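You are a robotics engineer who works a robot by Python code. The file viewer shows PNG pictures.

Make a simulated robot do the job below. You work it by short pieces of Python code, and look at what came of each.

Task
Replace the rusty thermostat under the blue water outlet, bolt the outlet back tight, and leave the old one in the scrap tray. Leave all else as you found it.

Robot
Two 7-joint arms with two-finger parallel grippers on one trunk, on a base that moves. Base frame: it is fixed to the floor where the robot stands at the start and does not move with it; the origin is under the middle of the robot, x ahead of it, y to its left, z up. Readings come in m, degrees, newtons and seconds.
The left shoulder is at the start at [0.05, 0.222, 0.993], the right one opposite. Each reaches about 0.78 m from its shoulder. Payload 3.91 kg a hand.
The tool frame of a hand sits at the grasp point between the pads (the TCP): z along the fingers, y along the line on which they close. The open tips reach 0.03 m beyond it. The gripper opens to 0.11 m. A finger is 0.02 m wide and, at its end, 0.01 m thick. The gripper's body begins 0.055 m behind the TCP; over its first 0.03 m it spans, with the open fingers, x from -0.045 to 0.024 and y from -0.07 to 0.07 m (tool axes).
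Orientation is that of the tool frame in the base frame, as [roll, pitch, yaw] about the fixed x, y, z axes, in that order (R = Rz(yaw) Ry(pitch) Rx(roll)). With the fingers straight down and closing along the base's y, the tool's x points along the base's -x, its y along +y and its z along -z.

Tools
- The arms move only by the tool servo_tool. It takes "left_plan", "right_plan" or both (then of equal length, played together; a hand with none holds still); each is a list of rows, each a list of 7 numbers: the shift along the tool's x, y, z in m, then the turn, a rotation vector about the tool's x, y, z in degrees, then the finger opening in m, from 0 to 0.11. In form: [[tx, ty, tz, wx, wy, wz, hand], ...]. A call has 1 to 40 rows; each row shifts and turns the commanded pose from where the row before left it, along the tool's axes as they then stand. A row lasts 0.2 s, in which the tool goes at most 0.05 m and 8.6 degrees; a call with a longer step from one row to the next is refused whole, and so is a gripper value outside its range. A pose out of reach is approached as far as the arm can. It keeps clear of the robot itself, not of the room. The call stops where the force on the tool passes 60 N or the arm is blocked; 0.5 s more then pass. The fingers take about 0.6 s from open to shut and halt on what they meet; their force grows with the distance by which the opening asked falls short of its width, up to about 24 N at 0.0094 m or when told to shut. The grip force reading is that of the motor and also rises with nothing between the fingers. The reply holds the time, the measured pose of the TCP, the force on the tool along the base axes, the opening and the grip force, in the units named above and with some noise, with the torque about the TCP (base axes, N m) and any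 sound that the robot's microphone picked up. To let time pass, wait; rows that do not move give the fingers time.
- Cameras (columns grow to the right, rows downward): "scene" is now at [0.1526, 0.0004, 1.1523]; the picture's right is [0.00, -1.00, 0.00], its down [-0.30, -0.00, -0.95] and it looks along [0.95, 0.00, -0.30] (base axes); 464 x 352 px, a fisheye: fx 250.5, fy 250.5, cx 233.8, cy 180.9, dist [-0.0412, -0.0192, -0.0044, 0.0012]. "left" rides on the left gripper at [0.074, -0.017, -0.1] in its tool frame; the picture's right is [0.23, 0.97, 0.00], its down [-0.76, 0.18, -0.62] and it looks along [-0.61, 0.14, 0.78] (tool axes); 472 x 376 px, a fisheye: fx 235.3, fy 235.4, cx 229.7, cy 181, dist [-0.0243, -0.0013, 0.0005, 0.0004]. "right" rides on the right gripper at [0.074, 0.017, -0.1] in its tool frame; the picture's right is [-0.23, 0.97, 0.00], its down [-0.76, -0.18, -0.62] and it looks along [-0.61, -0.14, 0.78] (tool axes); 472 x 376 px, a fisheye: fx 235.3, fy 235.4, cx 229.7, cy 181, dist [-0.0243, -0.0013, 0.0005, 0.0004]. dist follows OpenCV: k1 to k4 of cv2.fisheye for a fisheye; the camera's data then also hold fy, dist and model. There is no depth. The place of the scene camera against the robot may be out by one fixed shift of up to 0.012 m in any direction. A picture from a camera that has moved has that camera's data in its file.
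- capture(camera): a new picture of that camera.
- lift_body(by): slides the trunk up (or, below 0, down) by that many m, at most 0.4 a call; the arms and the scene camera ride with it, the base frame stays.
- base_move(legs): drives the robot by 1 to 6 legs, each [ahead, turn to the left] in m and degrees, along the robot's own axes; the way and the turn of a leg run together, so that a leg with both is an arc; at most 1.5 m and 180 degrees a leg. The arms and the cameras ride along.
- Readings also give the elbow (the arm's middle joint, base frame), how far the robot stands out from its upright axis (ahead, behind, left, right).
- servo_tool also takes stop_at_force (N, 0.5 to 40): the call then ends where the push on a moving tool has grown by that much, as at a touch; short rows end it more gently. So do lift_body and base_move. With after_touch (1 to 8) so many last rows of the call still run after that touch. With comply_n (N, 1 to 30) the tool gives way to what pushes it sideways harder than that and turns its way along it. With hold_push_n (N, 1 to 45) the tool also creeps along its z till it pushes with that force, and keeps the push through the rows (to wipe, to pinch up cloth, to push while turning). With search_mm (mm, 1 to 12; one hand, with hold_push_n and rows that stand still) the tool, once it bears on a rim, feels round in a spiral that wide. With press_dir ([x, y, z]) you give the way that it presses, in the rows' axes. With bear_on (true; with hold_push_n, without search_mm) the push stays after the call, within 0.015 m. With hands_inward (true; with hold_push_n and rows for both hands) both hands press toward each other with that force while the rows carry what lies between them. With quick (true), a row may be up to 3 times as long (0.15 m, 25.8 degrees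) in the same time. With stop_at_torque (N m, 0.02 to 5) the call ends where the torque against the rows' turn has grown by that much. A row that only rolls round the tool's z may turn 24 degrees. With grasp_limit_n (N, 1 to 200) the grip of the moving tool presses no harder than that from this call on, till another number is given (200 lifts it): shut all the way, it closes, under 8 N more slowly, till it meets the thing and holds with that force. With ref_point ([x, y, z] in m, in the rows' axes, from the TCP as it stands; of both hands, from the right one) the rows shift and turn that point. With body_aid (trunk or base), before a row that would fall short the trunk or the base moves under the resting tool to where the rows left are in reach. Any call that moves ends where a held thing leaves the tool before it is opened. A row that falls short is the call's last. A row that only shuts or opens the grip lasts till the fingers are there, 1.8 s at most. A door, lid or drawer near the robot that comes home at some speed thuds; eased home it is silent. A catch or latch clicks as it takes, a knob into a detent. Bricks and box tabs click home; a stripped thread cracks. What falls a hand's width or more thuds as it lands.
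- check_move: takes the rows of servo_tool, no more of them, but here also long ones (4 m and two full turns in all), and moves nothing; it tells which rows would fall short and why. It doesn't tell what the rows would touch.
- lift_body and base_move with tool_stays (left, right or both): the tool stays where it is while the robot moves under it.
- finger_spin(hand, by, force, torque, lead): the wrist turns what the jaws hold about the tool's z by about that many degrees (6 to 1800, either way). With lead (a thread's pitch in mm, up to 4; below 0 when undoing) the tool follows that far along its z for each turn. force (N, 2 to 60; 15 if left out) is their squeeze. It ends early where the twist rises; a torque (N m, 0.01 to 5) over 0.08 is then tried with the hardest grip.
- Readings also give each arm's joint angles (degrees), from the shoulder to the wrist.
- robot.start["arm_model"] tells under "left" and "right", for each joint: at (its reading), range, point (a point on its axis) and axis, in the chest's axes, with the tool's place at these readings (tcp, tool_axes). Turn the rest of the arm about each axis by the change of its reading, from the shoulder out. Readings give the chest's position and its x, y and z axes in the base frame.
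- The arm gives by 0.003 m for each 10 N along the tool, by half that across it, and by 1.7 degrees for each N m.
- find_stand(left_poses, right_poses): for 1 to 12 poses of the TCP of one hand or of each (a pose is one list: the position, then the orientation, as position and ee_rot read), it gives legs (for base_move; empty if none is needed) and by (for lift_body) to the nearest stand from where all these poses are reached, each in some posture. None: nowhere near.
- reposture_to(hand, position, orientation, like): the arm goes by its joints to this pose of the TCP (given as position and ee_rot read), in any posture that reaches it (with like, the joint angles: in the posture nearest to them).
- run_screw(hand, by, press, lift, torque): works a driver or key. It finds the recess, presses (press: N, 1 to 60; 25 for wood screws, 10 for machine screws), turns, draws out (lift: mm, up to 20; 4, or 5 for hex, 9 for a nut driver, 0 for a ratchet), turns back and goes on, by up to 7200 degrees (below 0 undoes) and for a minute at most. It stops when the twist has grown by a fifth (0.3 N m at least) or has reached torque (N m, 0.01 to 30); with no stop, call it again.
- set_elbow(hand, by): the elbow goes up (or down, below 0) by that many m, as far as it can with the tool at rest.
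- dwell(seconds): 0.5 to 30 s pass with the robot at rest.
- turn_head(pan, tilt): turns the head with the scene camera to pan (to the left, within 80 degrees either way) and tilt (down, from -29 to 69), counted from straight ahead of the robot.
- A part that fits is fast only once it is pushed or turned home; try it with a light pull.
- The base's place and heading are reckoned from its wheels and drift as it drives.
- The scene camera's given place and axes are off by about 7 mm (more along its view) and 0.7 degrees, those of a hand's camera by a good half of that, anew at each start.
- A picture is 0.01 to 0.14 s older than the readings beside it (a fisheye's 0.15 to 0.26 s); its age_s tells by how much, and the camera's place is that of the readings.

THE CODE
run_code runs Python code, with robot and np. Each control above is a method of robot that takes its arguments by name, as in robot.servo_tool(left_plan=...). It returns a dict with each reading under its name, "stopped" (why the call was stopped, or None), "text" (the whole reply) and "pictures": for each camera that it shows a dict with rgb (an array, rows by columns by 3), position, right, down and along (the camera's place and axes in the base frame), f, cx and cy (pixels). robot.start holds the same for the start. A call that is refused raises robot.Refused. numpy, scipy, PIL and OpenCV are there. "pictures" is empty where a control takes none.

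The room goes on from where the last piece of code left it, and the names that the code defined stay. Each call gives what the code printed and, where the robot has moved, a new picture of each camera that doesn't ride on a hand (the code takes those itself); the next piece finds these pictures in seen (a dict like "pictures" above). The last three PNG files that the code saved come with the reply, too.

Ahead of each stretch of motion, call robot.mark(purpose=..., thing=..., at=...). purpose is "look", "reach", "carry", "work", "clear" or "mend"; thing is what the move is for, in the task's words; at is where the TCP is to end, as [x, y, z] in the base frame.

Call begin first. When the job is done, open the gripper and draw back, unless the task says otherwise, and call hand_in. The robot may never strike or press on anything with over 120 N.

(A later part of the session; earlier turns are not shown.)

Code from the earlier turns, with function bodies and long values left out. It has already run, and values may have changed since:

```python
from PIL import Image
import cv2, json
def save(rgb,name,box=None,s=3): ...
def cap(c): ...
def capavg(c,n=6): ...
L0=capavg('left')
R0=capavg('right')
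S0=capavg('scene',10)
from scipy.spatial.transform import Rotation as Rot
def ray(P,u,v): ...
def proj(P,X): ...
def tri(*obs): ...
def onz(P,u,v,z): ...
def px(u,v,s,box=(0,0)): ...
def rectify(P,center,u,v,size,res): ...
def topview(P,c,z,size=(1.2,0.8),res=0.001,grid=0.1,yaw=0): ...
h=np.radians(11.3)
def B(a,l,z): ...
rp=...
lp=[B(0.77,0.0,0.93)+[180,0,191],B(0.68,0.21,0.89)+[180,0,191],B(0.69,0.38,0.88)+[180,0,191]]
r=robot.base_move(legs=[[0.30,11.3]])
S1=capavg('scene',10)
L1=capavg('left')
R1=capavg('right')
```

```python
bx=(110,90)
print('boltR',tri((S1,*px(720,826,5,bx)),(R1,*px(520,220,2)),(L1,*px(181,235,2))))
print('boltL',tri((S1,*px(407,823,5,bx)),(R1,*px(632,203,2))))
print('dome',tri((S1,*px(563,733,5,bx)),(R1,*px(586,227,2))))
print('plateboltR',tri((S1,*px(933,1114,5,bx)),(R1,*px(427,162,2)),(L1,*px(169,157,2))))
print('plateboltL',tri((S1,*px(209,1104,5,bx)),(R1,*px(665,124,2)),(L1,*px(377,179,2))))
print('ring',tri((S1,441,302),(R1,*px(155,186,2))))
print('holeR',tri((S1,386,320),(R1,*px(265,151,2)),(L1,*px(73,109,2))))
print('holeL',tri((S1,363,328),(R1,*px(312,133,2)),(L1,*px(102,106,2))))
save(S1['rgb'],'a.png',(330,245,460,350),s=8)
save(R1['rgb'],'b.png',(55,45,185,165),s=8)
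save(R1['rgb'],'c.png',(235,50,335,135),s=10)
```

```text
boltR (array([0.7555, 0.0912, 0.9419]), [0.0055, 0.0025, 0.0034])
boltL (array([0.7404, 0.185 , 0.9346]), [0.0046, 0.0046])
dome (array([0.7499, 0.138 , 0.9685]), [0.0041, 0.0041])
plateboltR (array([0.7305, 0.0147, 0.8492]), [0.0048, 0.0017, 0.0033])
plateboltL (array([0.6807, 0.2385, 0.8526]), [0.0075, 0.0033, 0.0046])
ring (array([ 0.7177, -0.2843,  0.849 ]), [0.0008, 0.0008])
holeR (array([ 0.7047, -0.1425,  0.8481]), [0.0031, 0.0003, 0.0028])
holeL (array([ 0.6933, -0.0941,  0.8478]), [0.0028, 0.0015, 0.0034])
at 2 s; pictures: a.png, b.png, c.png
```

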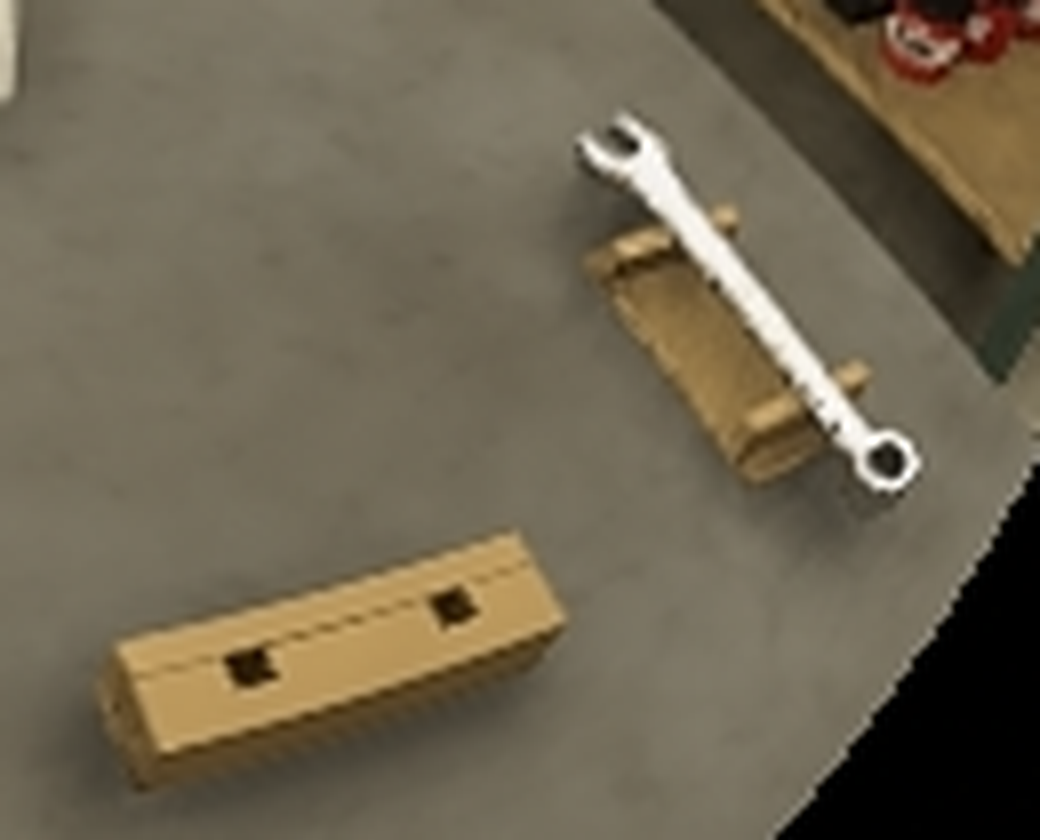

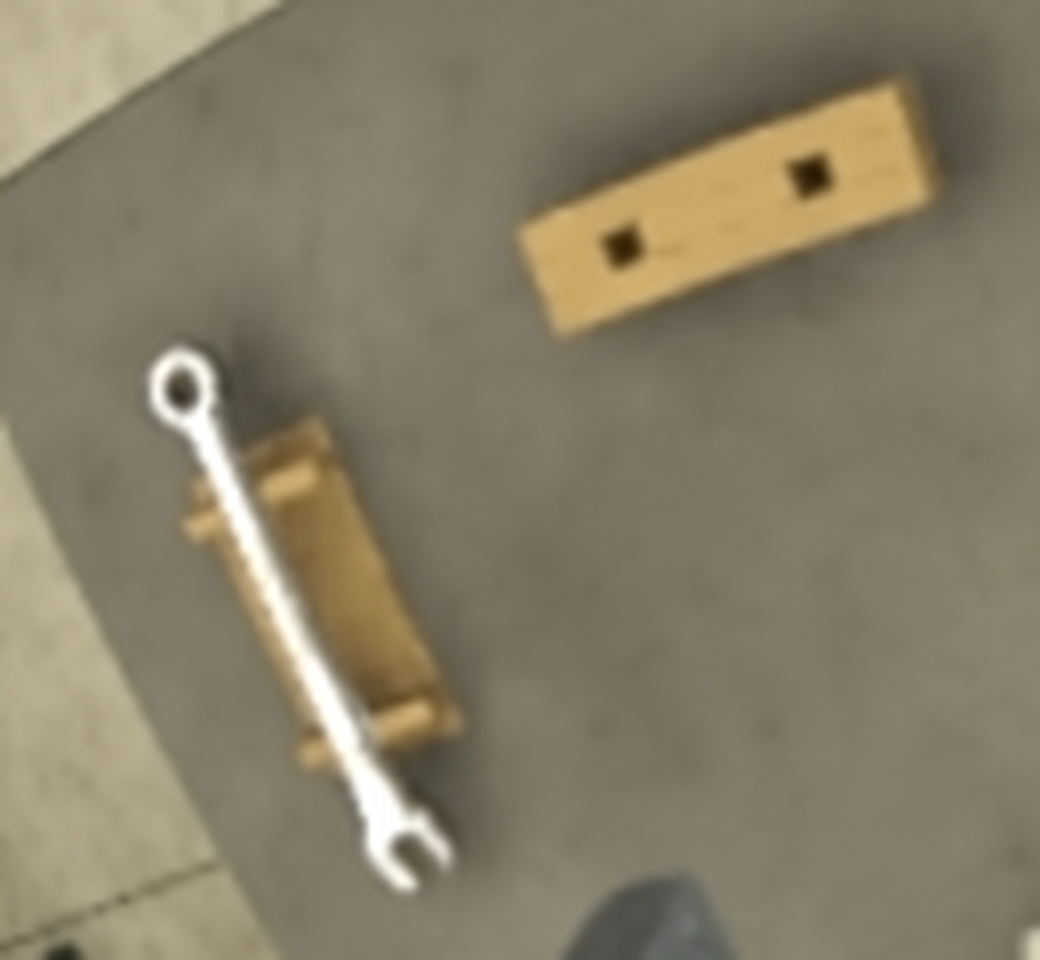

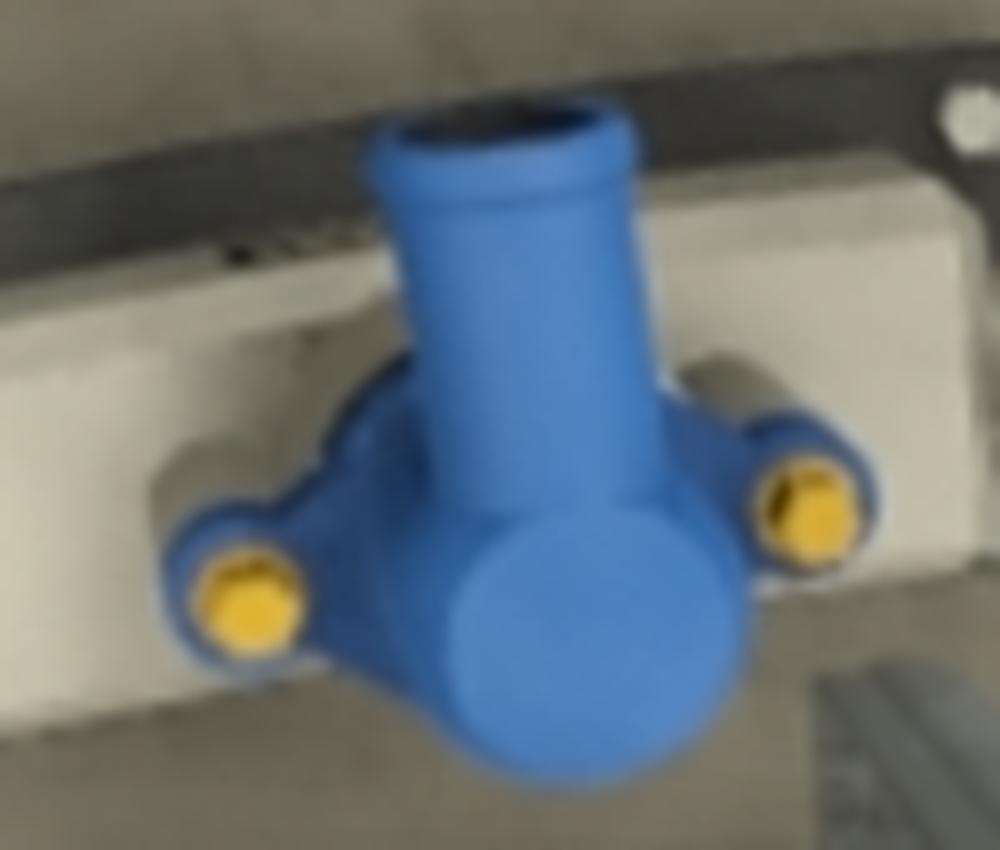

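```python
robot.mark(purpose='reach',thing='spanner for the outlet bolts',at=[0.80,-0.265,0.87])
r=robot.lift_body(by=0.14)
r=robot.turn_head(pan=0,tilt=45); print(r['text'])
last=r
S2=capavg('scene',10); L2=capavg('left',10); R2=capavg('right',10)
save(S2['rgb'],'a.png',s=3);save(R2['rgb'],'c.png',s=2)
print(robot.capture(camera='right').keys())
for P in (R2,L2): print({k:v for k,v in P.items() if k!='rgb'})
print([cap('right')['position'] for _ in range(5)])
```

```text
clock: 5.8
left_position: [0.6098, 0.2859, 1.3189]
left_ee_rot: [-179.9, 0.0, -168.1]
left_contact_force: [-0.7, 0.5, -0.8]
left_wrist_torque: [-0.01, -0.02, -0.02]
left_opening: 0.1099
left_gripper_force: 0.1
left_joint angles: [155.5, 30.2, -114.9, 75.7, 141.0, -115.3, 44.7]
left_elbow: [0.3904, 0.4138, 1.372]
right_position: [0.7018, 0.0438, 1.3185]
right_ee_rot: [179.8, 0.1, -168.2]
right_contact_force: [-0.2, 0.1, -0.2]
right_wrist_torque: [-0.01, 0.01, -0.02]
right_opening: 0.1102
right_gripper_force: 0.1
right_joint angles: [144.9, 9.9, -105.9, 56.6, -40.8, 115.1, -129.6]
right_elbow: [0.5702, -0.1755, 1.3709]
trunk travel left (down, up): [-0.375, 0.107]
robot x, y, heading: [0.3005, 0.0301, 12.0]
stands out: [0.445, 0.293, 0.429, 0.326]
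chest position: [0.2988, 0.029, 1.1337]
chest axes: [[0.9787, 0.2054, 0.0], [-0.2054, 0.9787, 0.0], [0.0, 0.0, 1.0]]
head pan, tilt: [-0.1, 45.0]
dict_keys(['stopped', 'text', 'taken', 'pictures'])
{'position': array([0.6248, 0.045 , 1.4183]), 'right': array([2.380e-02, 9.997e-01, 5.000e-04]), 'down': array([ 0.7814, -0.0189,  0.6238]), 'along': array([ 0.6236, -0.0145, -0.7816]), 'f': 235.3, 'cx': 229.7, 'cy': 181.0, 'fy': 235.4, 'dist': array([-0.0243, -0.0013,  0.0005,  0.0004]), 'model': 'fisheye', 'age_s': 0.202}
{'position': array([0.5418, 0.2529, 1.4193]), 'right': array([-4.241e-01,  9.056e-01,  8.000e-04]), 'down': array([0.708 , 0.331 , 0.6238]), 'along': array([ 0.5646,  0.2651, -0.7815]), 'f': 235.3, 'cx': 229.7, 'cy': 181.0, 'fy': 235.4, 'dist': array([-0.0243, -0.0013,  0.0005,  0.0004]), 'model': 'fisheye', 'age_s': 0.191}
[array([0.6248, 0.045 , 1.4183]), array([0.6248, 0.045 , 1.4183]), array([0.6248, 0.045 , 1.4183]), array([0.6248, 0.045 , 1.4183]), array([0.6248, 0.045 , 1.4183])]
at 6 s; pictures: scene, a.png, c.png
```

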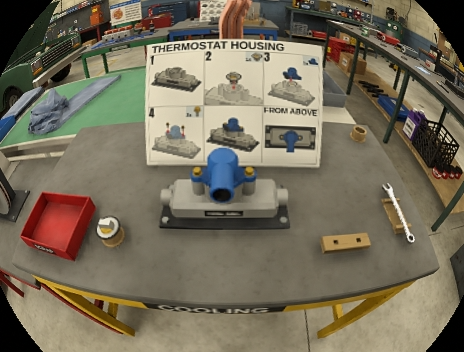

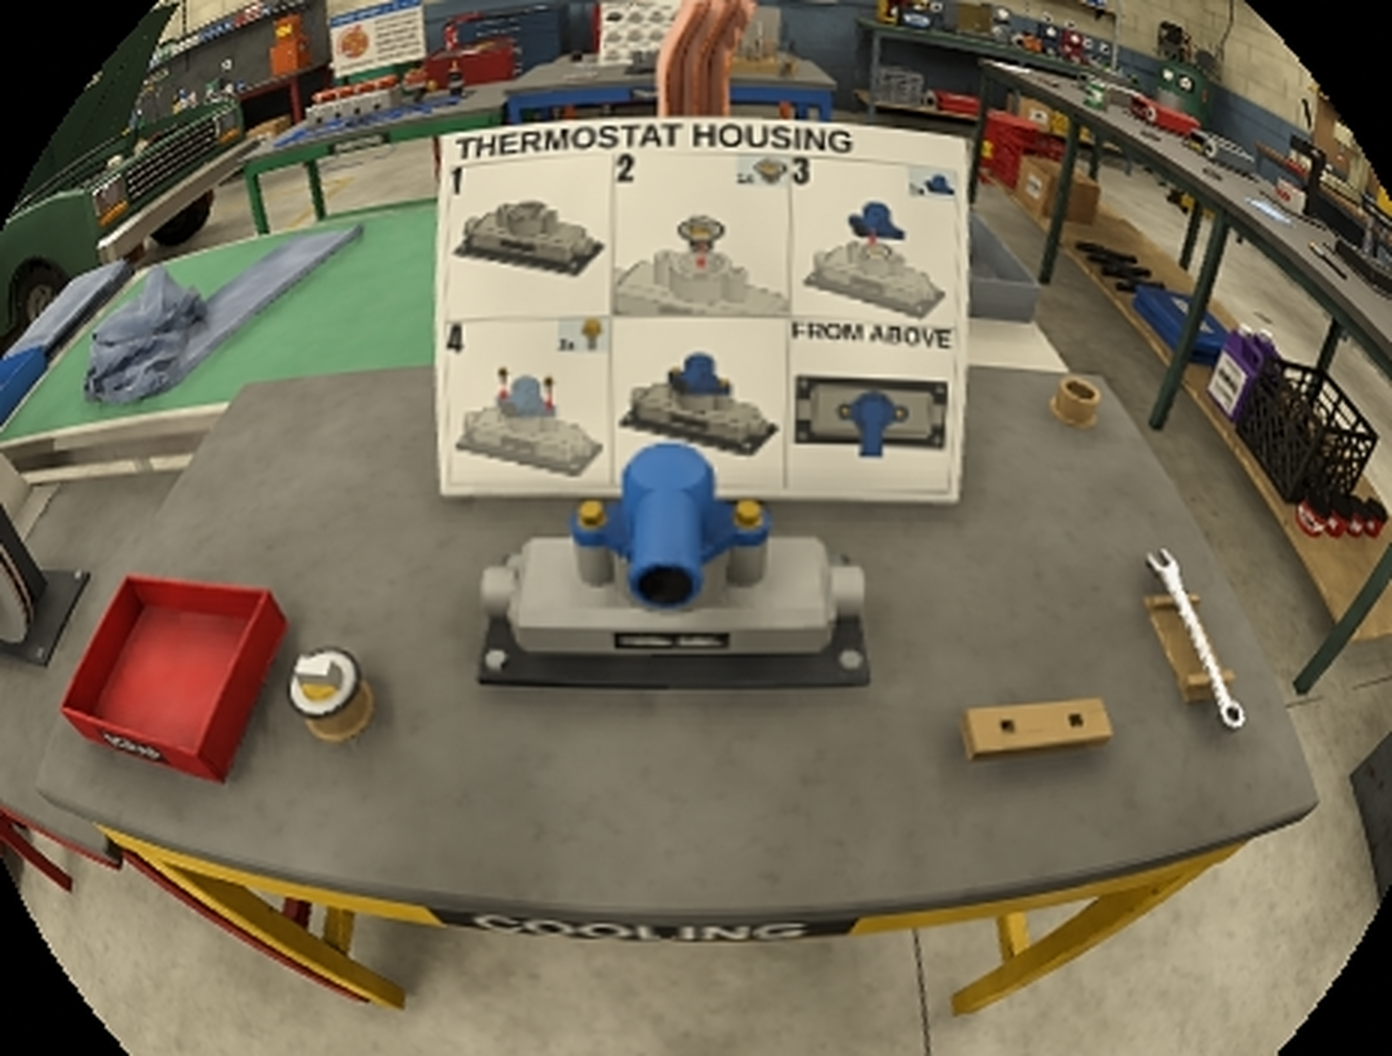

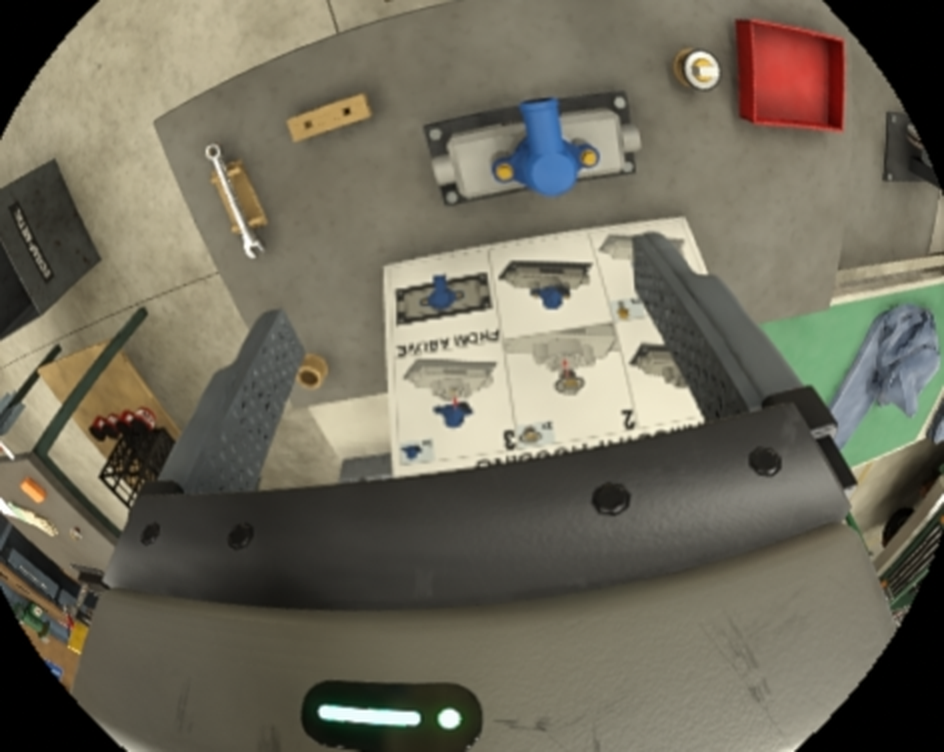

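```python
from scipy.spatial.transform import Slerp
az,tl=np.radians(13.15),np.radians(38.55)
def mount(h):
    s=1 if h=='right' else -1
    rad=np.array([np.cos(az),s*np.sin(az),0])
    right=np.array([-s*np.sin(az),np.cos(az),0]);along=-rad*np.sin(tl)+np.array([0,0,np.cos(tl)]);down=np.cross(along,right)
    return np.array([0.074,s*0.0173,-0.1]),np.stack([right,down,along],1)
def tool_of(P,h):
    t,M=mount(h);C=np.stack([P['right'],P['down'],P['along']],1)
    R=Rot.from_matrix(C@M.T).as_matrix()
    return np.array(P['position'])-R@t,R
def pose(h): return tool_of(cap(h),h)
def RD(yaw): return Rot.from_euler('xyz',[180,0,yaw],degrees=True).as_matrix()
def eul(R): return Rot.from_matrix(R).as_euler('xyz',degrees=True).round(2)
for P in (R0,R1,R2): p,R=tool_of(P,'right');print(p.round(4),eul(R))
for P in (L0,L1,L2): p,R=tool_of(P,'left');print(p.round(4),eul(R))
OPEN={'left':0.11,'right':0.11}
def plan(h,wps,step=0.04,astep=8.0,op=None,start=None,blend=0.03,ease=True,hold=0,opfrac=(0,0.8)):
    """wps: list of (pos,R); rounded corners, eased ends"""
    p0,R0_=start if start is not None else pose(h)
    ps=[np.array(p0,float)]+[np.array(w[0],float) for w in wps]
    Rs=[R0_]+[w[1] if not np.isscalar(w[1]) else RD(w[1]) for w in wps]
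    cost=[max(np.linalg.norm(ps[i+1]-ps[i])/step,np.degrees(Rot.from_matrix(Rs[i].T@Rs[i+1]).magnitude())/astep,1e-4) for i in range(len(wps))]
    T=np.r_[0,np.cumsum(cost)];sl=Slerp(T,Rot.from_matrix(np.array(Rs)));PS=np.array(ps)
    def lin(t): return np.array([np.interp(t,T,PS[:,k]) for k in range(3)])
    def pos(t):
        for i in range(1,len(T)-1):
            a=min(cost[i-1]*0.5,cost[i-1]*blend/max(np.linalg.norm(ps[i]-ps[i-1]),1e-6));b=min(cost[i]*0.5,cost[i]*blend/max(np.linalg.norm(ps[i+1]-ps[i]),1e-6))
            if blend>0 and T[i]-a<t<T[i]+b:
                u=(t-T[i]+a)/(a+b);return (1-u)**2*lin(T[i]-a)+2*u*(1-u)*ps[i]+u*u*lin(T[i]+b)
        return lin(t)
    tot=T[-1]
    if ease and tot>1.0:
        n=int(np.ceil(tot-0.9));w=np.r_[0.55,np.ones(n),0.35]
    else: w=np.ones(int(np.ceil(tot)))
    ts=np.minimum(np.cumsum(w)/w.sum()*tot,tot)
    rows=[];p,R=ps[0],Rs[0];o0=OPEN[h];o1=o0 if op is None else op
    for t in ts:
        q=pos(t);Q=sl(t).as_matrix()
        f=np.clip((t/tot-opfrac[0])/(opfrac[1]-opfrac[0]),0,1)
        rows.append([*map(float,R.T@(q-p)),*map(float,Rot.from_matrix(R.T@Q).as_rotvec(degrees=True)),float(o0+(o1-o0)*f)]);p,R=q,Q
    rows+=[[0,0,0,0,0,0,float(o1)]]*hold
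    return rows
def rep(r,h):
    global last; last=r
    p,R=pose(h)
    print(h,'t',r.get('clock'),'stop:',r['stopped'],'| p',p.round(4),eul(R),'F',r.get(h+'_contact_force'),'T',r.get(h+'_wrist_torque'),'op',r.get(h+'_opening'),'gf',r.get(h+'_gripper_force'),'q',r.get(h+'_joint angles'))
    known=set(robot.start.keys())
    ex={k:v for k,v in r.items() if k not in known}
    if ex: print('   ',ex)
def run(h,rows,**kw):
    r=robot.servo_tool(**{h+'_plan':rows},**kw);OPEN[h]=rows[-1][6];rep(r,h);return r
def chk(h,rows): print(len(rows),robot.check_move(**{h+'_plan':rows})['text'])
b1=(330,245);b2=(55,45)
print('ring',tri((S1,*px(887,461,8,b1)),(R1,*px(183,389,8,b2)),(S2,*px(1231,714,3)),(R2,*px(212,151,2))))
print('open',tri((S1,*px(618,143,8,b1)),(R1,*px(412,855,8,b2)),(S2,*px(1161,559,3)),(R2,*px(253,249,2))))
print('ring R0',tri((R0,*px(358,423,2)),(R1,*px(183,389,8,b2)),(R2,*px(212,151,2))))
print('holeR R0',tri((R0,*px(460,397,2)),(R1,*px(623,246,8,b2)),(R2,*px(308,124,2))))
for z in(0.85,0.86): print(onz(R1,*px(183,389,8,b2),z),onz(R1,*px(412,855,8,b2),z),onz(R1,*px(243,505,8,b2),z),onz(R1,*px(350,740,8,b2),z))
```

```text
[ 0.3971 -0.0684  1.1795] [ 1.7997e+02 -1.0000e-02  1.7998e+02]
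[0.7008 0.0436 1.1793] [ 1.7989e+02  8.0000e-02 -1.6811e+02]
[0.7008 0.0432 1.3184] [ 1.7998e+02  5.0000e-02 -1.6821e+02]
[0.3577 0.1865 1.1789] [1.7991e+02 1.0000e-02 1.7998e+02]
[0.6092 0.285  1.1797] [ 1.7994e+02  1.0000e-02 -1.6816e+02]
[0.6107 0.2852 1.3194] [ 1.7994e+02  3.0000e-02 -1.6806e+02]
ring (array([ 0.7172, -0.2803,  0.852 ]), [0.0018, 0.0013, 0.0022, 0.0014])
open (array([ 0.8684, -0.2459,  0.8534]), [0.003, 0.0015, 0.0039, 0.0041])
ring R0 (array([ 0.7161, -0.2776,  0.8585]), [0.0021, 0.0017, 0.0015])
holeR R0 (array([ 0.7028, -0.1391,  0.8571]), [0.0006, 0.0007, 0.0007])
[ 0.7188 -0.2825  0.85  ] [ 0.8716 -0.2497  0.85  ] [ 0.7557 -0.272   0.85  ] [ 0.8318 -0.2586  0.85  ]
[ 0.7166 -0.2748  0.86  ] [ 0.8659 -0.2428  0.86  ] [ 0.7526 -0.2647  0.86  ] [ 0.827  -0.2515  0.86  ]
at 6 s; pictures: none, as the robot has not moved
```

```python
rows=plan('right',[([0.795,-0.25,1.06],192),([0.800,-0.259,0.95],192)],step=0.048,op=0.045,blend=0.1)
chk('right',rows)
robot.mark(purpose='reach',thing='spanner',at=[0.800,-0.259,0.877])
r=run('right',rows); print(r['text']); print(r['pictures'].keys())
R3=capavg('right');save(R3['rgb'],'a.png',s=3)
```

```text
12 every row is in reach
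Traceback (most recent call last):
  File "code10", line 5, in <module>
    r=run('right',rows); print(r['text']); print(r['pictures'].keys())
  File "code9", line 53, in run
    r=robot.servo_tool(**{h+'_plan':rows},**kw);OPEN[h]=rows[-1][6];rep(r,h);return r
Refused: row 8 steps farther than a row can; nothing moved
at 6 s; pictures: scene
```

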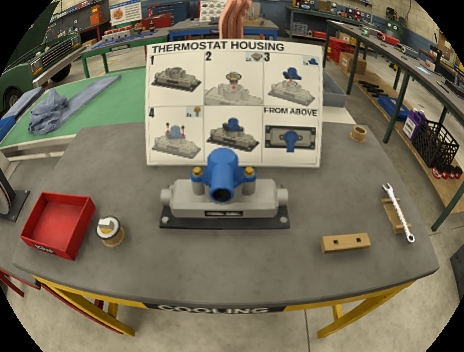

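```python
_plan=plan
def plan(h,wps,step=0.045,astep=8.0,start=None,**kw):
    if start is None: start=pose(h)
    for i in range(20):
        rows=_plan(h,wps,step=step,astep=astep,start=start,**kw);a=np.array(rows)
        if np.linalg.norm(a[:,:3],axis=1).max()<0.0495 and np.linalg.norm(a[:,3:6],axis=1).max()<8.5: return rows
        step*=0.95;astep*=0.95
rows=plan('right',[([0.795,-0.25,1.06],192),([0.800,-0.259,0.95],192)],op=0.045,blend=0.1)
robot.mark(purpose='reach',thing='spanner',at=[0.800,-0.259,0.877])
r=run('right',rows); print(r['text']); print(r['pictures'].keys())
R3=capavg('right');save(R3['rgb'],'a.png',s=3)
```

```text
right t 8.9 stop: None | p [ 0.7979 -0.2569  0.9508] [ 179.79   -0.2  -168.07] F [0.0, 0.4, 0.3] T [0.0, 0.0, 0.02] op 0.0453 gf 0.0 q [115.7, 68.4, -121.1, 98.1, -81.6, 82.0, -153.5]
    {"right joints allow a turn about the tool's z of": [320.0, -10.0]}
clock: 8.9
left_position: [0.6098, 0.2859, 1.319]
left_ee_rot: [-179.9, 0.0, -168.1]
left_contact_force: [0.1, 0.2, 0.4]
left_wrist_torque: [-0.04, 0.01, -0.01]
left_opening: 0.1099
left_gripper_force: 0.0
left_joint angles: [155.4, 30.3, -114.9, 75.9, 141.0, -115.1, 44.8]
left_elbow: [0.3912, 0.4122, 1.3713]
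right_position: [0.7998, -0.2558, 0.9526]
right_ee_rot: [180.0, -0.2, -168.1]
right_contact_force: [0.0, 0.4, 0.3]
right_wrist_torque: [0.0, 0.0, 0.02]
right_opening: 0.0453
right_gripper_force: 0.0
right_joint angles: [115.7, 68.4, -121.1, 98.1, -81.6, 82.0, -153.5]
right_elbow: [0.5628, -0.4207, 1.1803]
right joints allow a turn about the tool's z of: [320.0, -10.0]
trunk travel left (down, up): [-0.375, 0.107]
robot x, y, heading: [0.3004, 0.0301, 12.0]
stands out: [0.477, 0.293, 0.43, 0.559]
chest position: [0.2994, 0.0286, 1.1338]
chest axes: [[0.9787, 0.2054, 0.0], [-0.2054, 0.9787, 0.0], [0.0, 0.0, 1.0]]
head pan, tilt: [0.0, 45.0]
dict_keys([])
at 9 s; pictures: scene, a.png
```

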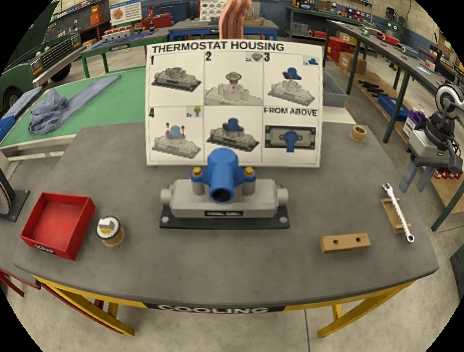

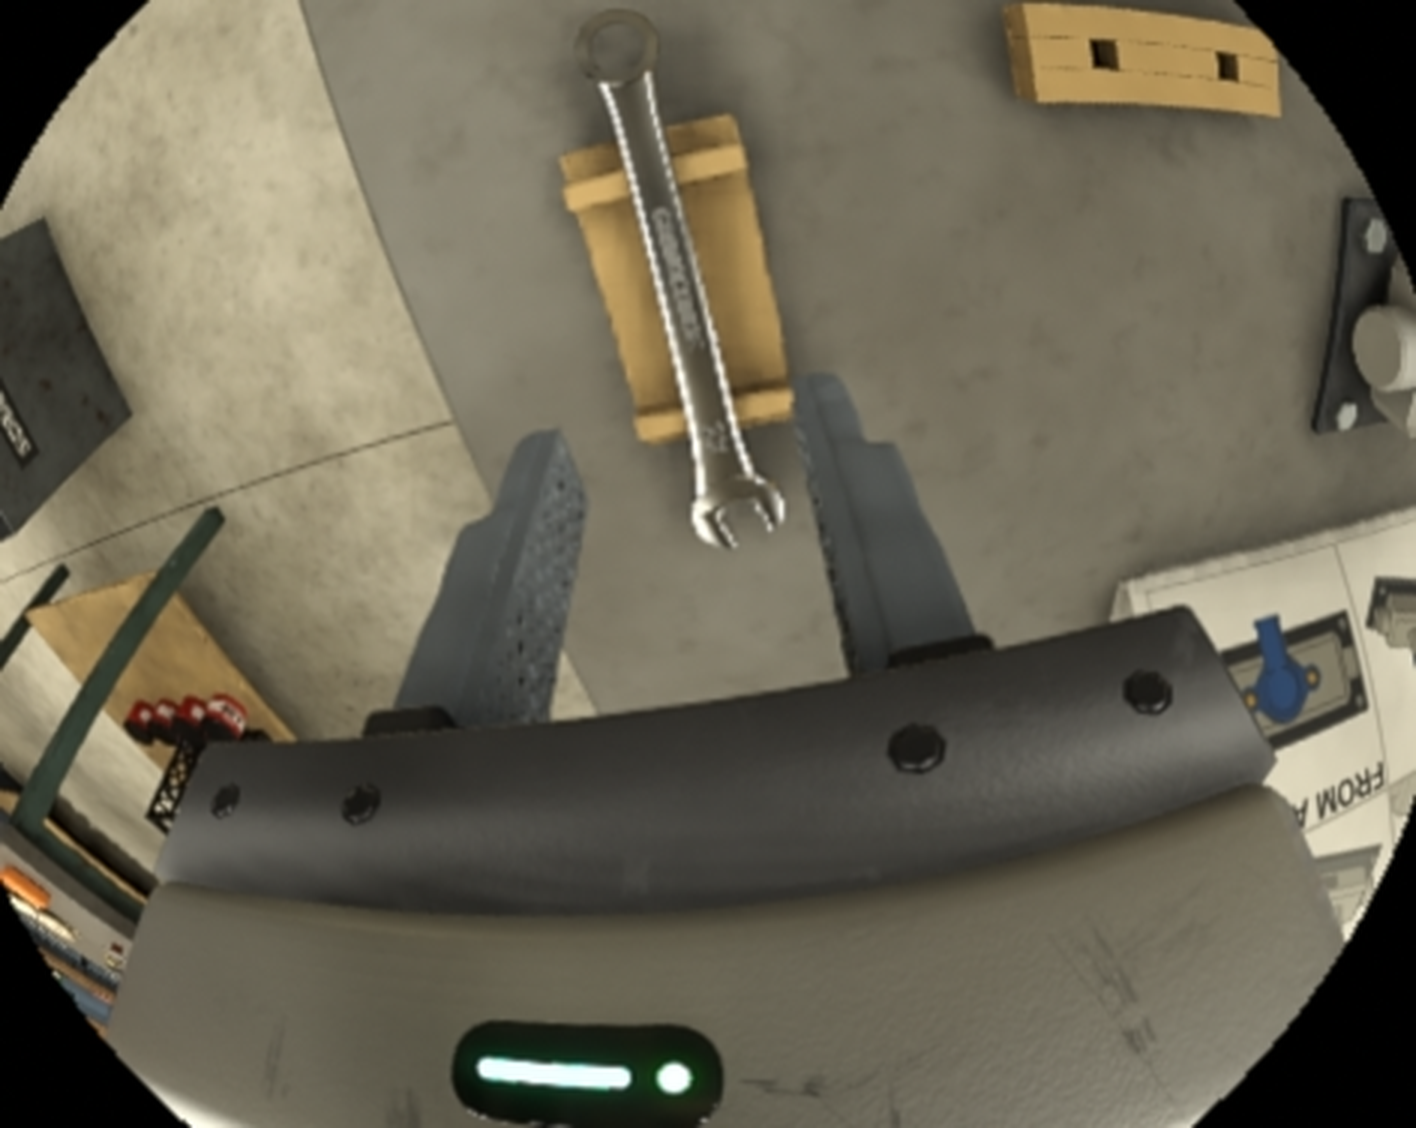

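```python
print(pose('left')[0],pose('right')[0],eul(pose('right')[1]))
ring3=px(617,47,3);op3=px(743,517,3)
print('ring',tri((R3,*ring3),(R1,*px(183,389,8,b2)),(R2,*px(212,151,2)),(R0,*px(358,423,2))))
print('open',tri((R3,*op3),(R1,*px(412,855,8,b2)),(R2,*px(253,249,2))))
print('holeR',tri((R3,*px(1104,54,3)),(R0,*px(460,397,2)),(R1,*px(623,246,8,b2)),(R2,*px(308,124,2))))
print('holeL',tri((R3,*px(1228,67,3)),(R0,*px(499,384,2)),(R1,*px(811,176,8,b2))))
print('pb',tri((R3,*px(1375,235,3)),(R1,*px(427,162,2))))
def toolcam(P,h):
    t,M=mount(h);Q=dict(P);Q['position']=t;Q['right'],Q['down'],Q['along']=M.T;return Q
T3=toolcam(R3,'right')
for z in (0.025,0.03): print(onz(T3,*px(557,430,3),z),onz(T3,*px(798,380,3),z))
T1=toolcam(R1,'right')
for z in (0.025,0.03): print(onz(T1,*px(284,311,2),z),onz(T1,*px(634,237,2),z))
Image.fromarray(topview(R3,(0.795,-0.26),0.857,(0.12,0.2),0.0002,0.02)).save('a.png')
save(R3['rgb'],'b.png',(170,0,260,80),s=10)
save(R3['rgb'],'c.png',(120,110,340,250),s=6)
```

```text
[0.61066209 0.28523458 1.31946113] [ 0.79785249 -0.25694469  0.95077401] [ 179.79   -0.2  -168.07]
ring (array([ 0.7141, -0.2746,  0.8625]), [0.0019, 0.0025, 0.0001, 0.0031])
open (array([ 0.8614, -0.2412,  0.8641]), [0.002, 0.0024, 0.0022])
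holeR (array([ 0.7015, -0.1382,  0.8596]), [0.0012, 0.0011, 0.0015, 0.0003])
holeL (array([ 0.6911, -0.0888,  0.8601]), [0.0011, 0.0006, 0.0015])
pb (array([0.728 , 0.0139, 0.8582]), [0.0013, 0.0013])
[ 0.0122 -0.0251  0.025 ] [0.0121 0.0245 0.025 ]
[ 0.0098 -0.0268  0.03  ] [0.0097 0.0248 0.03  ]
[ 0.0113 -0.0568  0.025 ] [0.0118 0.0562 0.025 ]
[ 0.0088 -0.0598  0.03  ] [0.0094 0.0578 0.03  ]
at 9 s; pictures: a.png, b.png, c.png
```

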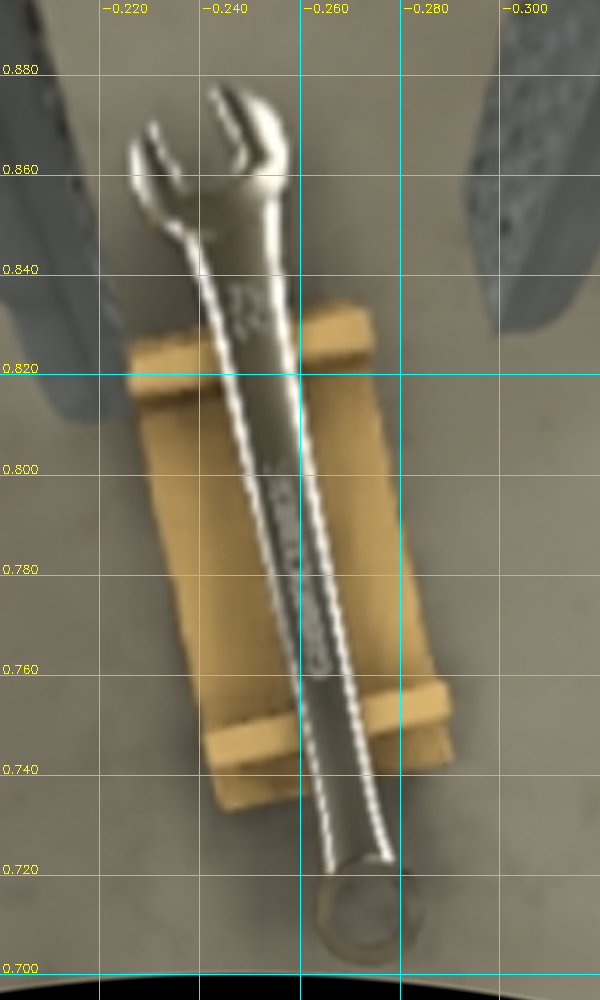

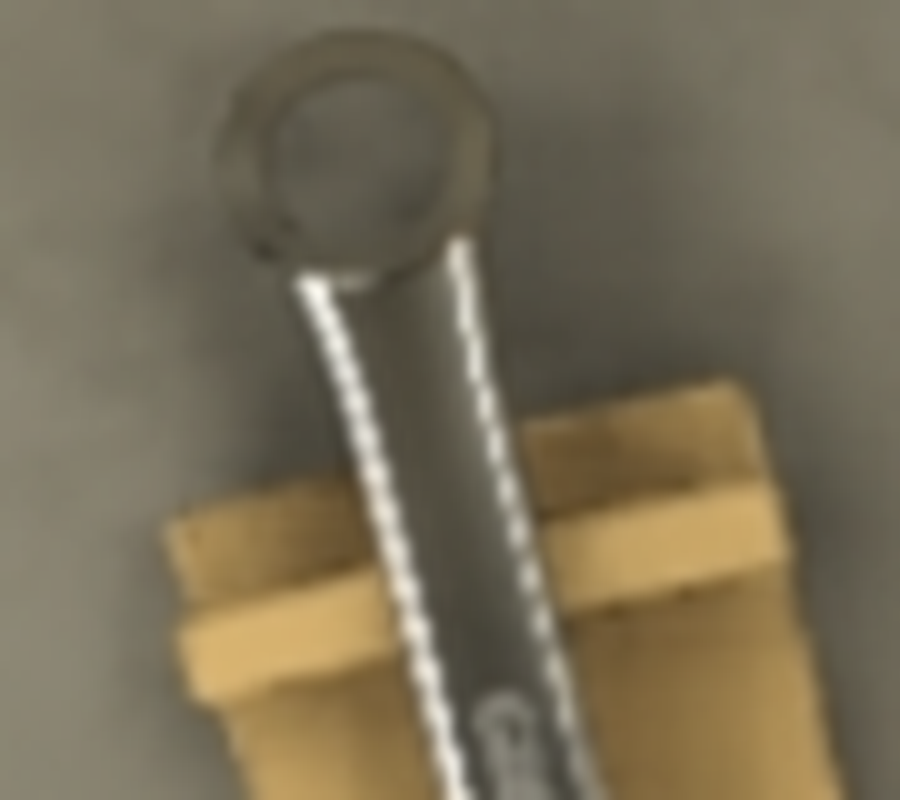

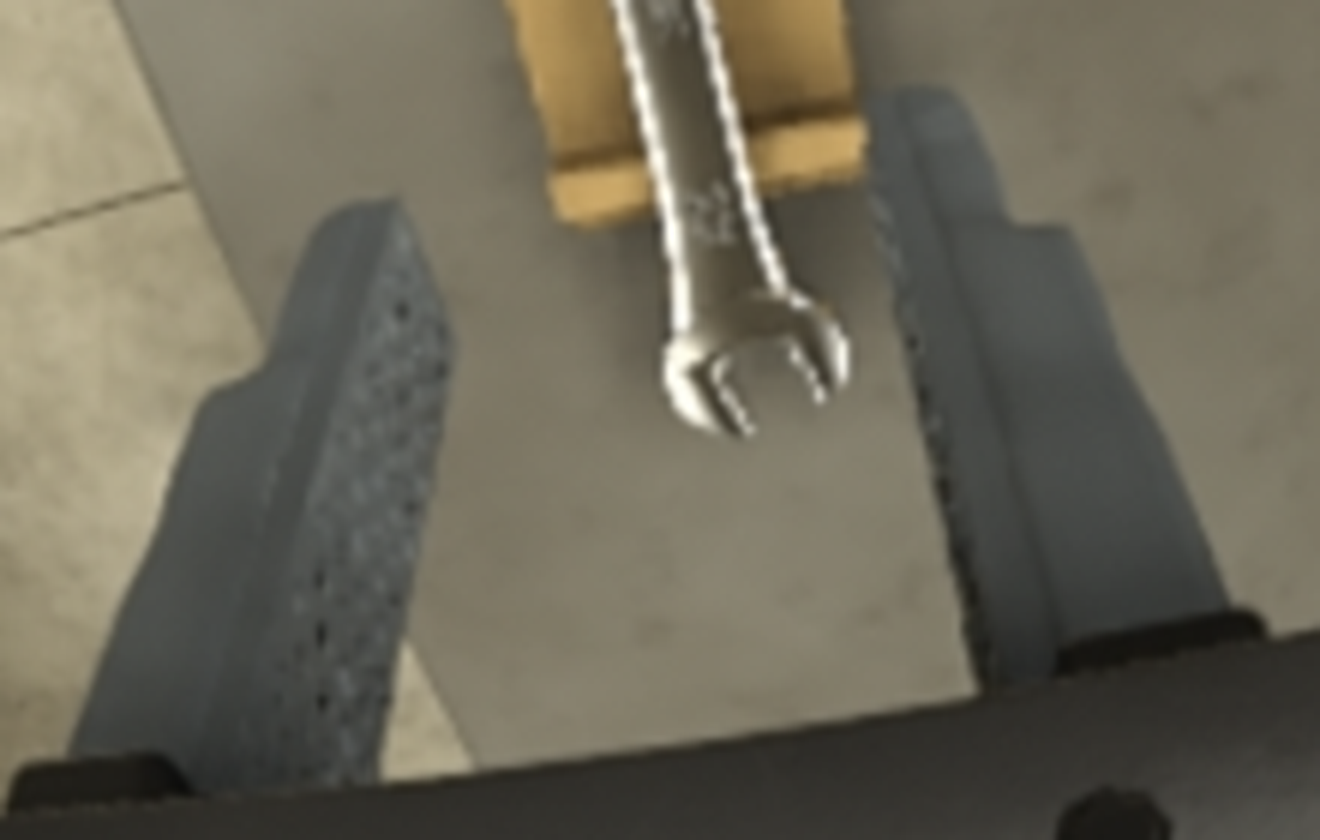

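```python
robot.mark(purpose='reach',thing='spanner',at=[0.7904,-0.258,0.882])
r=run('right',plan('right',[([0.7904,-0.258,0.882],191.8)],step=0.025,op=0.03))
print(r['right_position'])
R4=capavg('right');save(R4['rgb'],'a.png',(100,0,380,240),s=5)
S=capavg('scene');save(S['rgb'],'b.png',(340,120,464,270),s=6)
```

```text
right t 10.1 stop: None | p [ 0.7928 -0.2573  0.8826] [ 179.92    0.27 -168.04] F [0.2, -0.5, -1.6] T [0.0, -0.01, 0.02] op 0.0305 gf 0.1 q [106.9, 68.5, -123.1, 99.0, -86.5, 71.7, -152.0]
    {"right joints allow a turn about the tool's z of": [320.0, -20.0]}
[0.7931, -0.257, 0.8804]
at 10 s; pictures: scene, a.png, b.png
```

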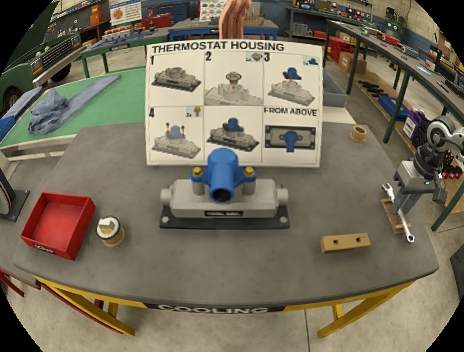

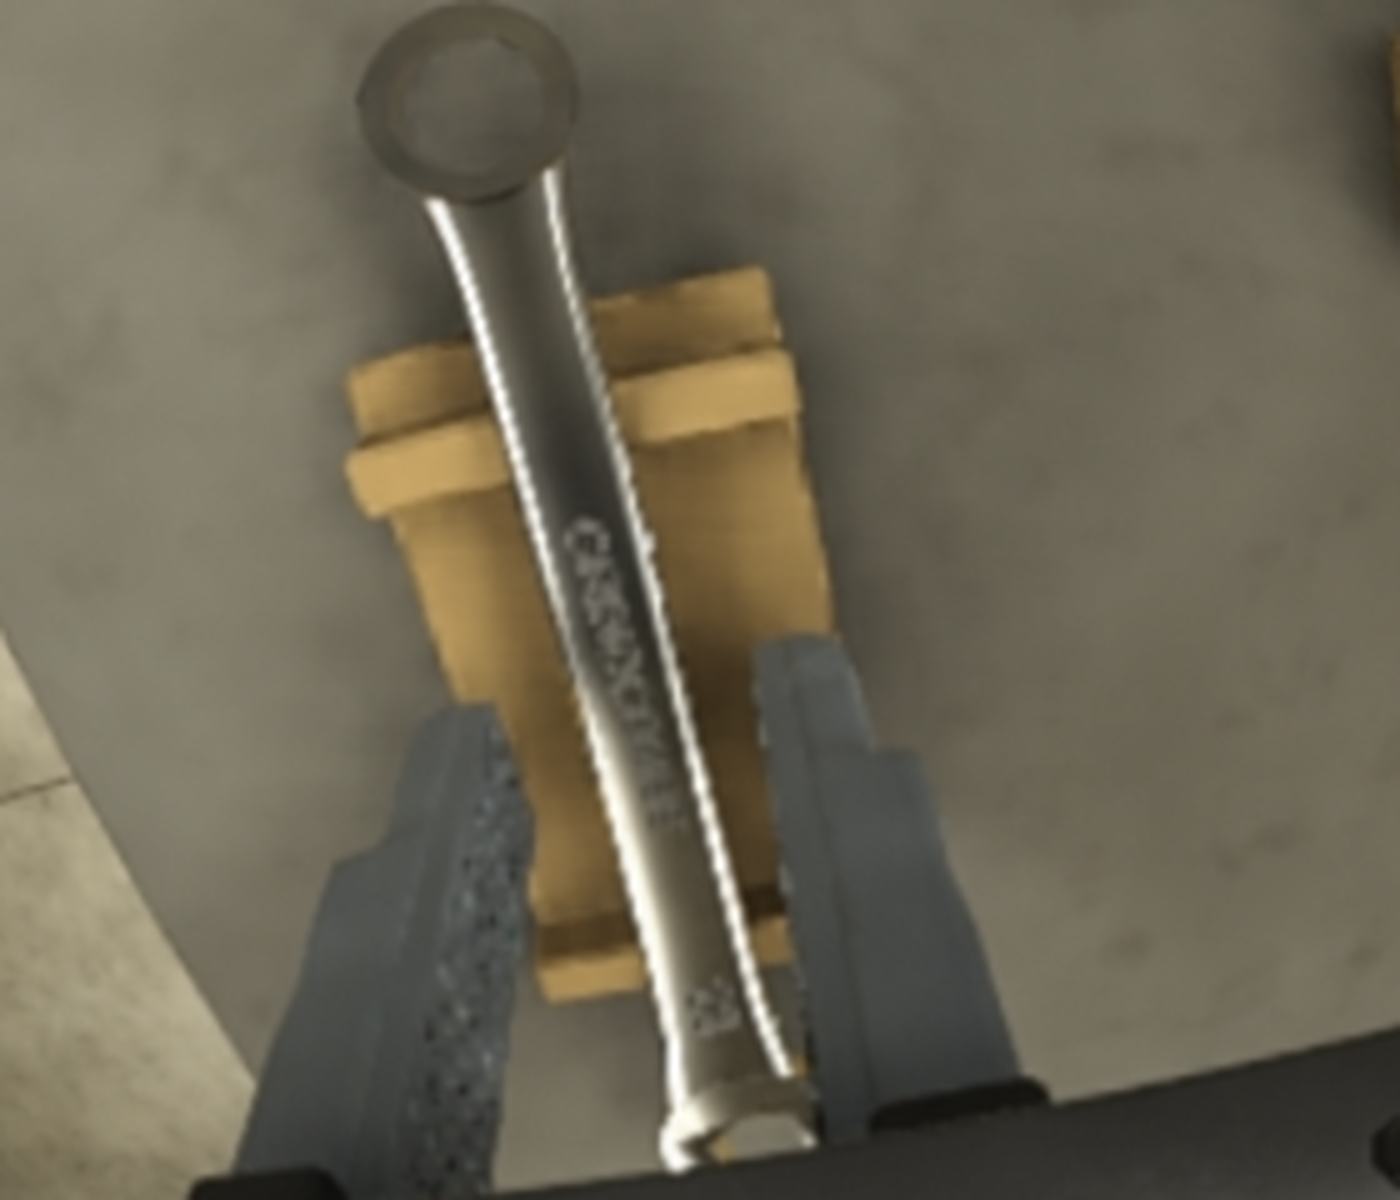

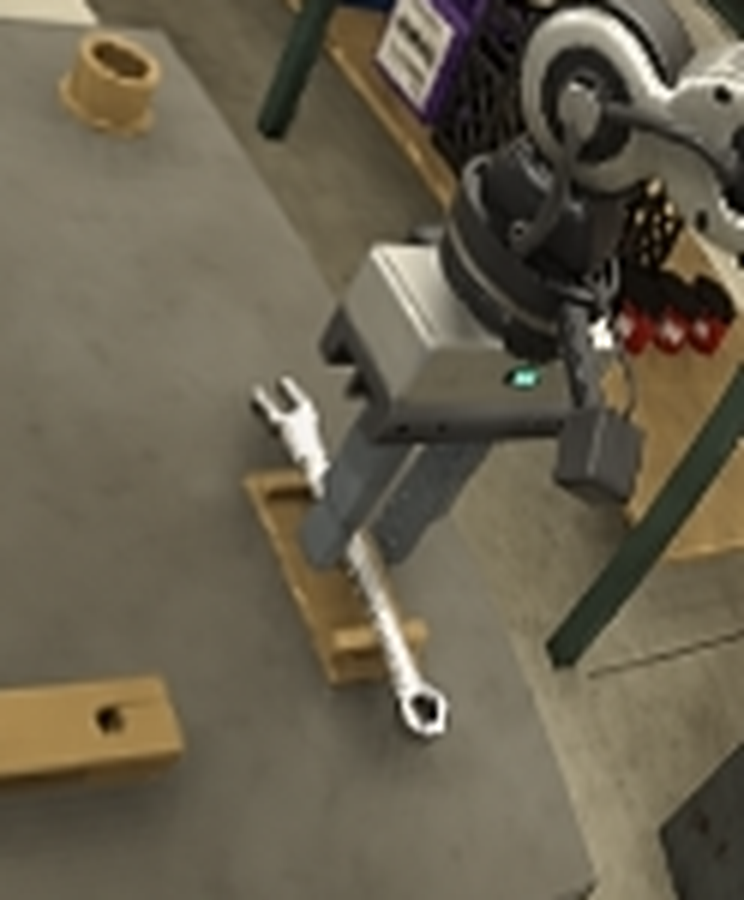

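```python
b4=(100,0)
print(tri((R3,*ring3),(R4,*px(468,102,5,b4))))
print(tri((R3,*px(178,632,10,(170,0))),(R4,*px(347,457,5,b4))),tri((R3,*px(775,485,10,(170,0))),(R4,*px(788,349,5,b4))))
T4=toolcam(R4,'right')
for z in (0.015,0.02,0.025):
    a=onz(T4,*px(347,457,5,b4),z);b=onz(T4,*px(788,349,5,b4),z);c=onz(T4,*px(548,1000,5,b4),z);g=onz(T4,*px(468,102,5,b4),z);n=onz(T4,*px(712,1008,5,b4),z)
    z3=z+0.0695
    a3=onz(T3,*px(178,632,10,(170,0)),z3);b3=onz(T3,*px(775,485,10,(170,0)),z3);c3=onz(T3,*px(563,225,6,(120,110)),z3);g3=onz(T3,*ring3,z3);n3=onz(T3,*px(711,215,6,(120,110)),z3)
    print(z,np.linalg.norm(a-b),np.linalg.norm(a3-b3),np.linalg.norm(a-c),np.linalg.norm(a3-c3),np.linalg.norm(g-n),np.linalg.norm(g3-n3),g,n)
def enh(im,lo=1,hi=99):
    a,b=np.percentile(im,[lo,hi]);return np.clip((im.astype(float)-a)/(b-a)*255,0,255).astype(np.uint8)
def capf(c,n=20):
    ps=[cap(c) for _ in range(n)]
    P=dict(ps[-1]); P['rgb']=np.mean([p['rgb'].astype(np.float32) for p in ps],0); return P
F=toolcam(capf('right'),'right')
im=rectify(F,[0.08,0,0.017],[0,1,0],[-1,0,0],(0.024,0.024),0.00003)
Image.fromarray(np.clip((im-60)*4,0,255).astype(np.uint8)).save('a.png')
```

```text
(array([ 0.7134, -0.2728,  0.8648]), [0.0002, 0.0002])
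(array([ 0.7524, -0.2902,  0.8563]), [0.0, 0.0]) (array([ 0.7415, -0.2418,  0.8586]), [0.0, 0.0])
0.015 0.04540044052649709 0.047201694884823786 0.07640058900296515 0.07970006273523253 0.11470435911507461 0.11660617479361889 [0.0806 0.0016 0.015 ] [-0.0341  0.0006  0.015 ]
0.02 0.047500105263041256 0.04840165286433925 0.07980025062617285 0.0819000610500383 0.1196050584214564 0.11980600986594954 [0.0809 0.0009 0.02  ] [-0.0387 -0.0002  0.02  ]
0.025 0.049400101214471207 0.04980160639979397 0.0832005408636266 0.08400005952378843 0.12460577835718534 0.12290687531623283 [0.0812 0.0003 0.025 ] [-0.0434 -0.0009  0.025 ]
at 10 s; pictures: a.png
```

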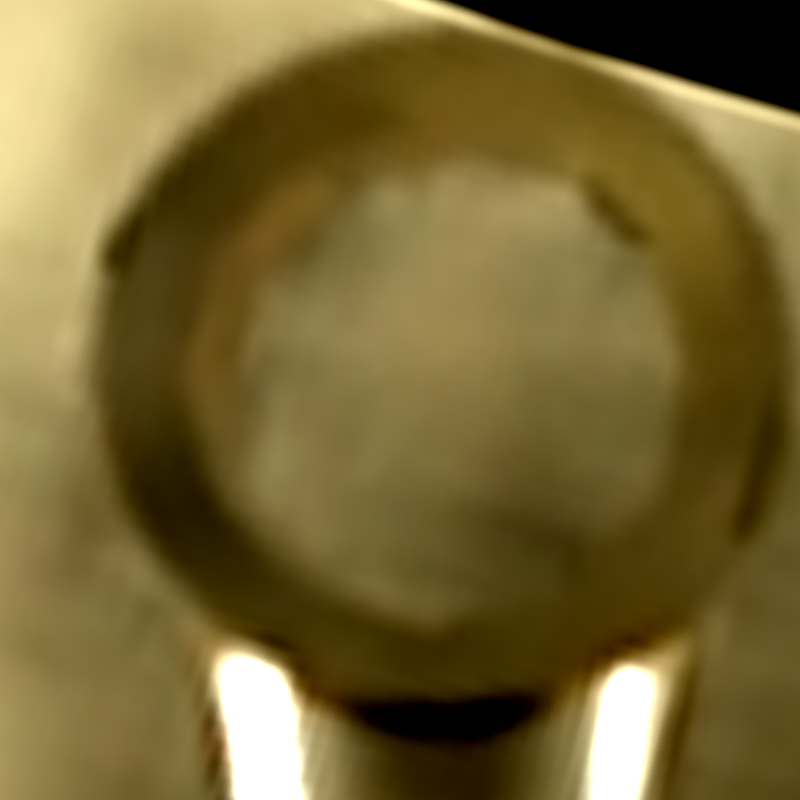

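```python
bp=tri((R3,*px(168,522,10,(170,0))),(R4,*px(349,375,5,b4)));bp2=tri((R3,*px(743,380,10,(170,0))),(R4,*px(768,266,5,b4)));print(bp,bp2)
if max(bp[0][2],bp2[0][2])<0.846:
    r=run('right',[[0.001,0.0007,0.004,0,0,0,0.022],[0,0,0,0,0,0,0.0],[0,0,0,0,0,0,0.0],[0,0,0,0,0,0,0.0]])
    SP_HOME=pose('right');SP_HOME_R=(r['right_position'],r['right_ee_rot']);print(SP_HOME_R)
    R5=capavg('right');save(R5['rgb'],'a.png',(100,0,380,240),s=5)
```

```text
(array([ 0.7439, -0.2911,  0.8496]), [0.0006, 0.0006]) (array([ 0.7327, -0.244 ,  0.8572]), [0.0002, 0.0002])
at 10 s; pictures: none, as the robot has not moved
```

```python
bp=tri((R1,*px(322,420,8,b2)),(R4,*px(768,266,5,b4)));pp=tri((R1,*px(312,462,8,b2)),(R4,*px(788,349,5,b4)));print(bp,pp)
if bp[0][2]<0.846:
    r=run('right',[[0.001,0.0007,0.003,0,0,0,0.022],[0,0,0,0,0,0,0.0],[0,0,0,0,0,0,0.0],[0,0,0,0,0,0,0.0]])
    SP_HOME=pose('right');SP_HOME_R=(r['right_position'],r['right_ee_rot']);print(SP_HOME_R)
    R5=capavg('right');save(R5['rgb'],'a.png',(100,0,380,240),s=5)
```

```text
(array([ 0.7358, -0.2423,  0.8446]), [0.0016, 0.0016]) (array([ 0.7438, -0.2412,  0.8557]), [0.0017, 0.0017])
right t 11.2 stop: None | p [ 0.7919 -0.2573  0.8795] [-179.66    0.3  -168.16] F [-0.6, -0.7, 2.6] T [0.02, 0.01, 0.0] op 0.0128 gf 24.0 q [106.6, 68.4, -123.2, 99.3, -87.2, 71.5, -151.3]
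    {'left_mean force': [0.28, -0.16, -0.05], 'right_mean force': [0.48, -0.02, 2.48], "right joints allow a turn about the tool's z of": [320.0, -20.0]}
([0.791, -0.2566, 0.8801], [-179.6, 0.5, -168.1])
at 11 s; pictures: scene, a.png
```

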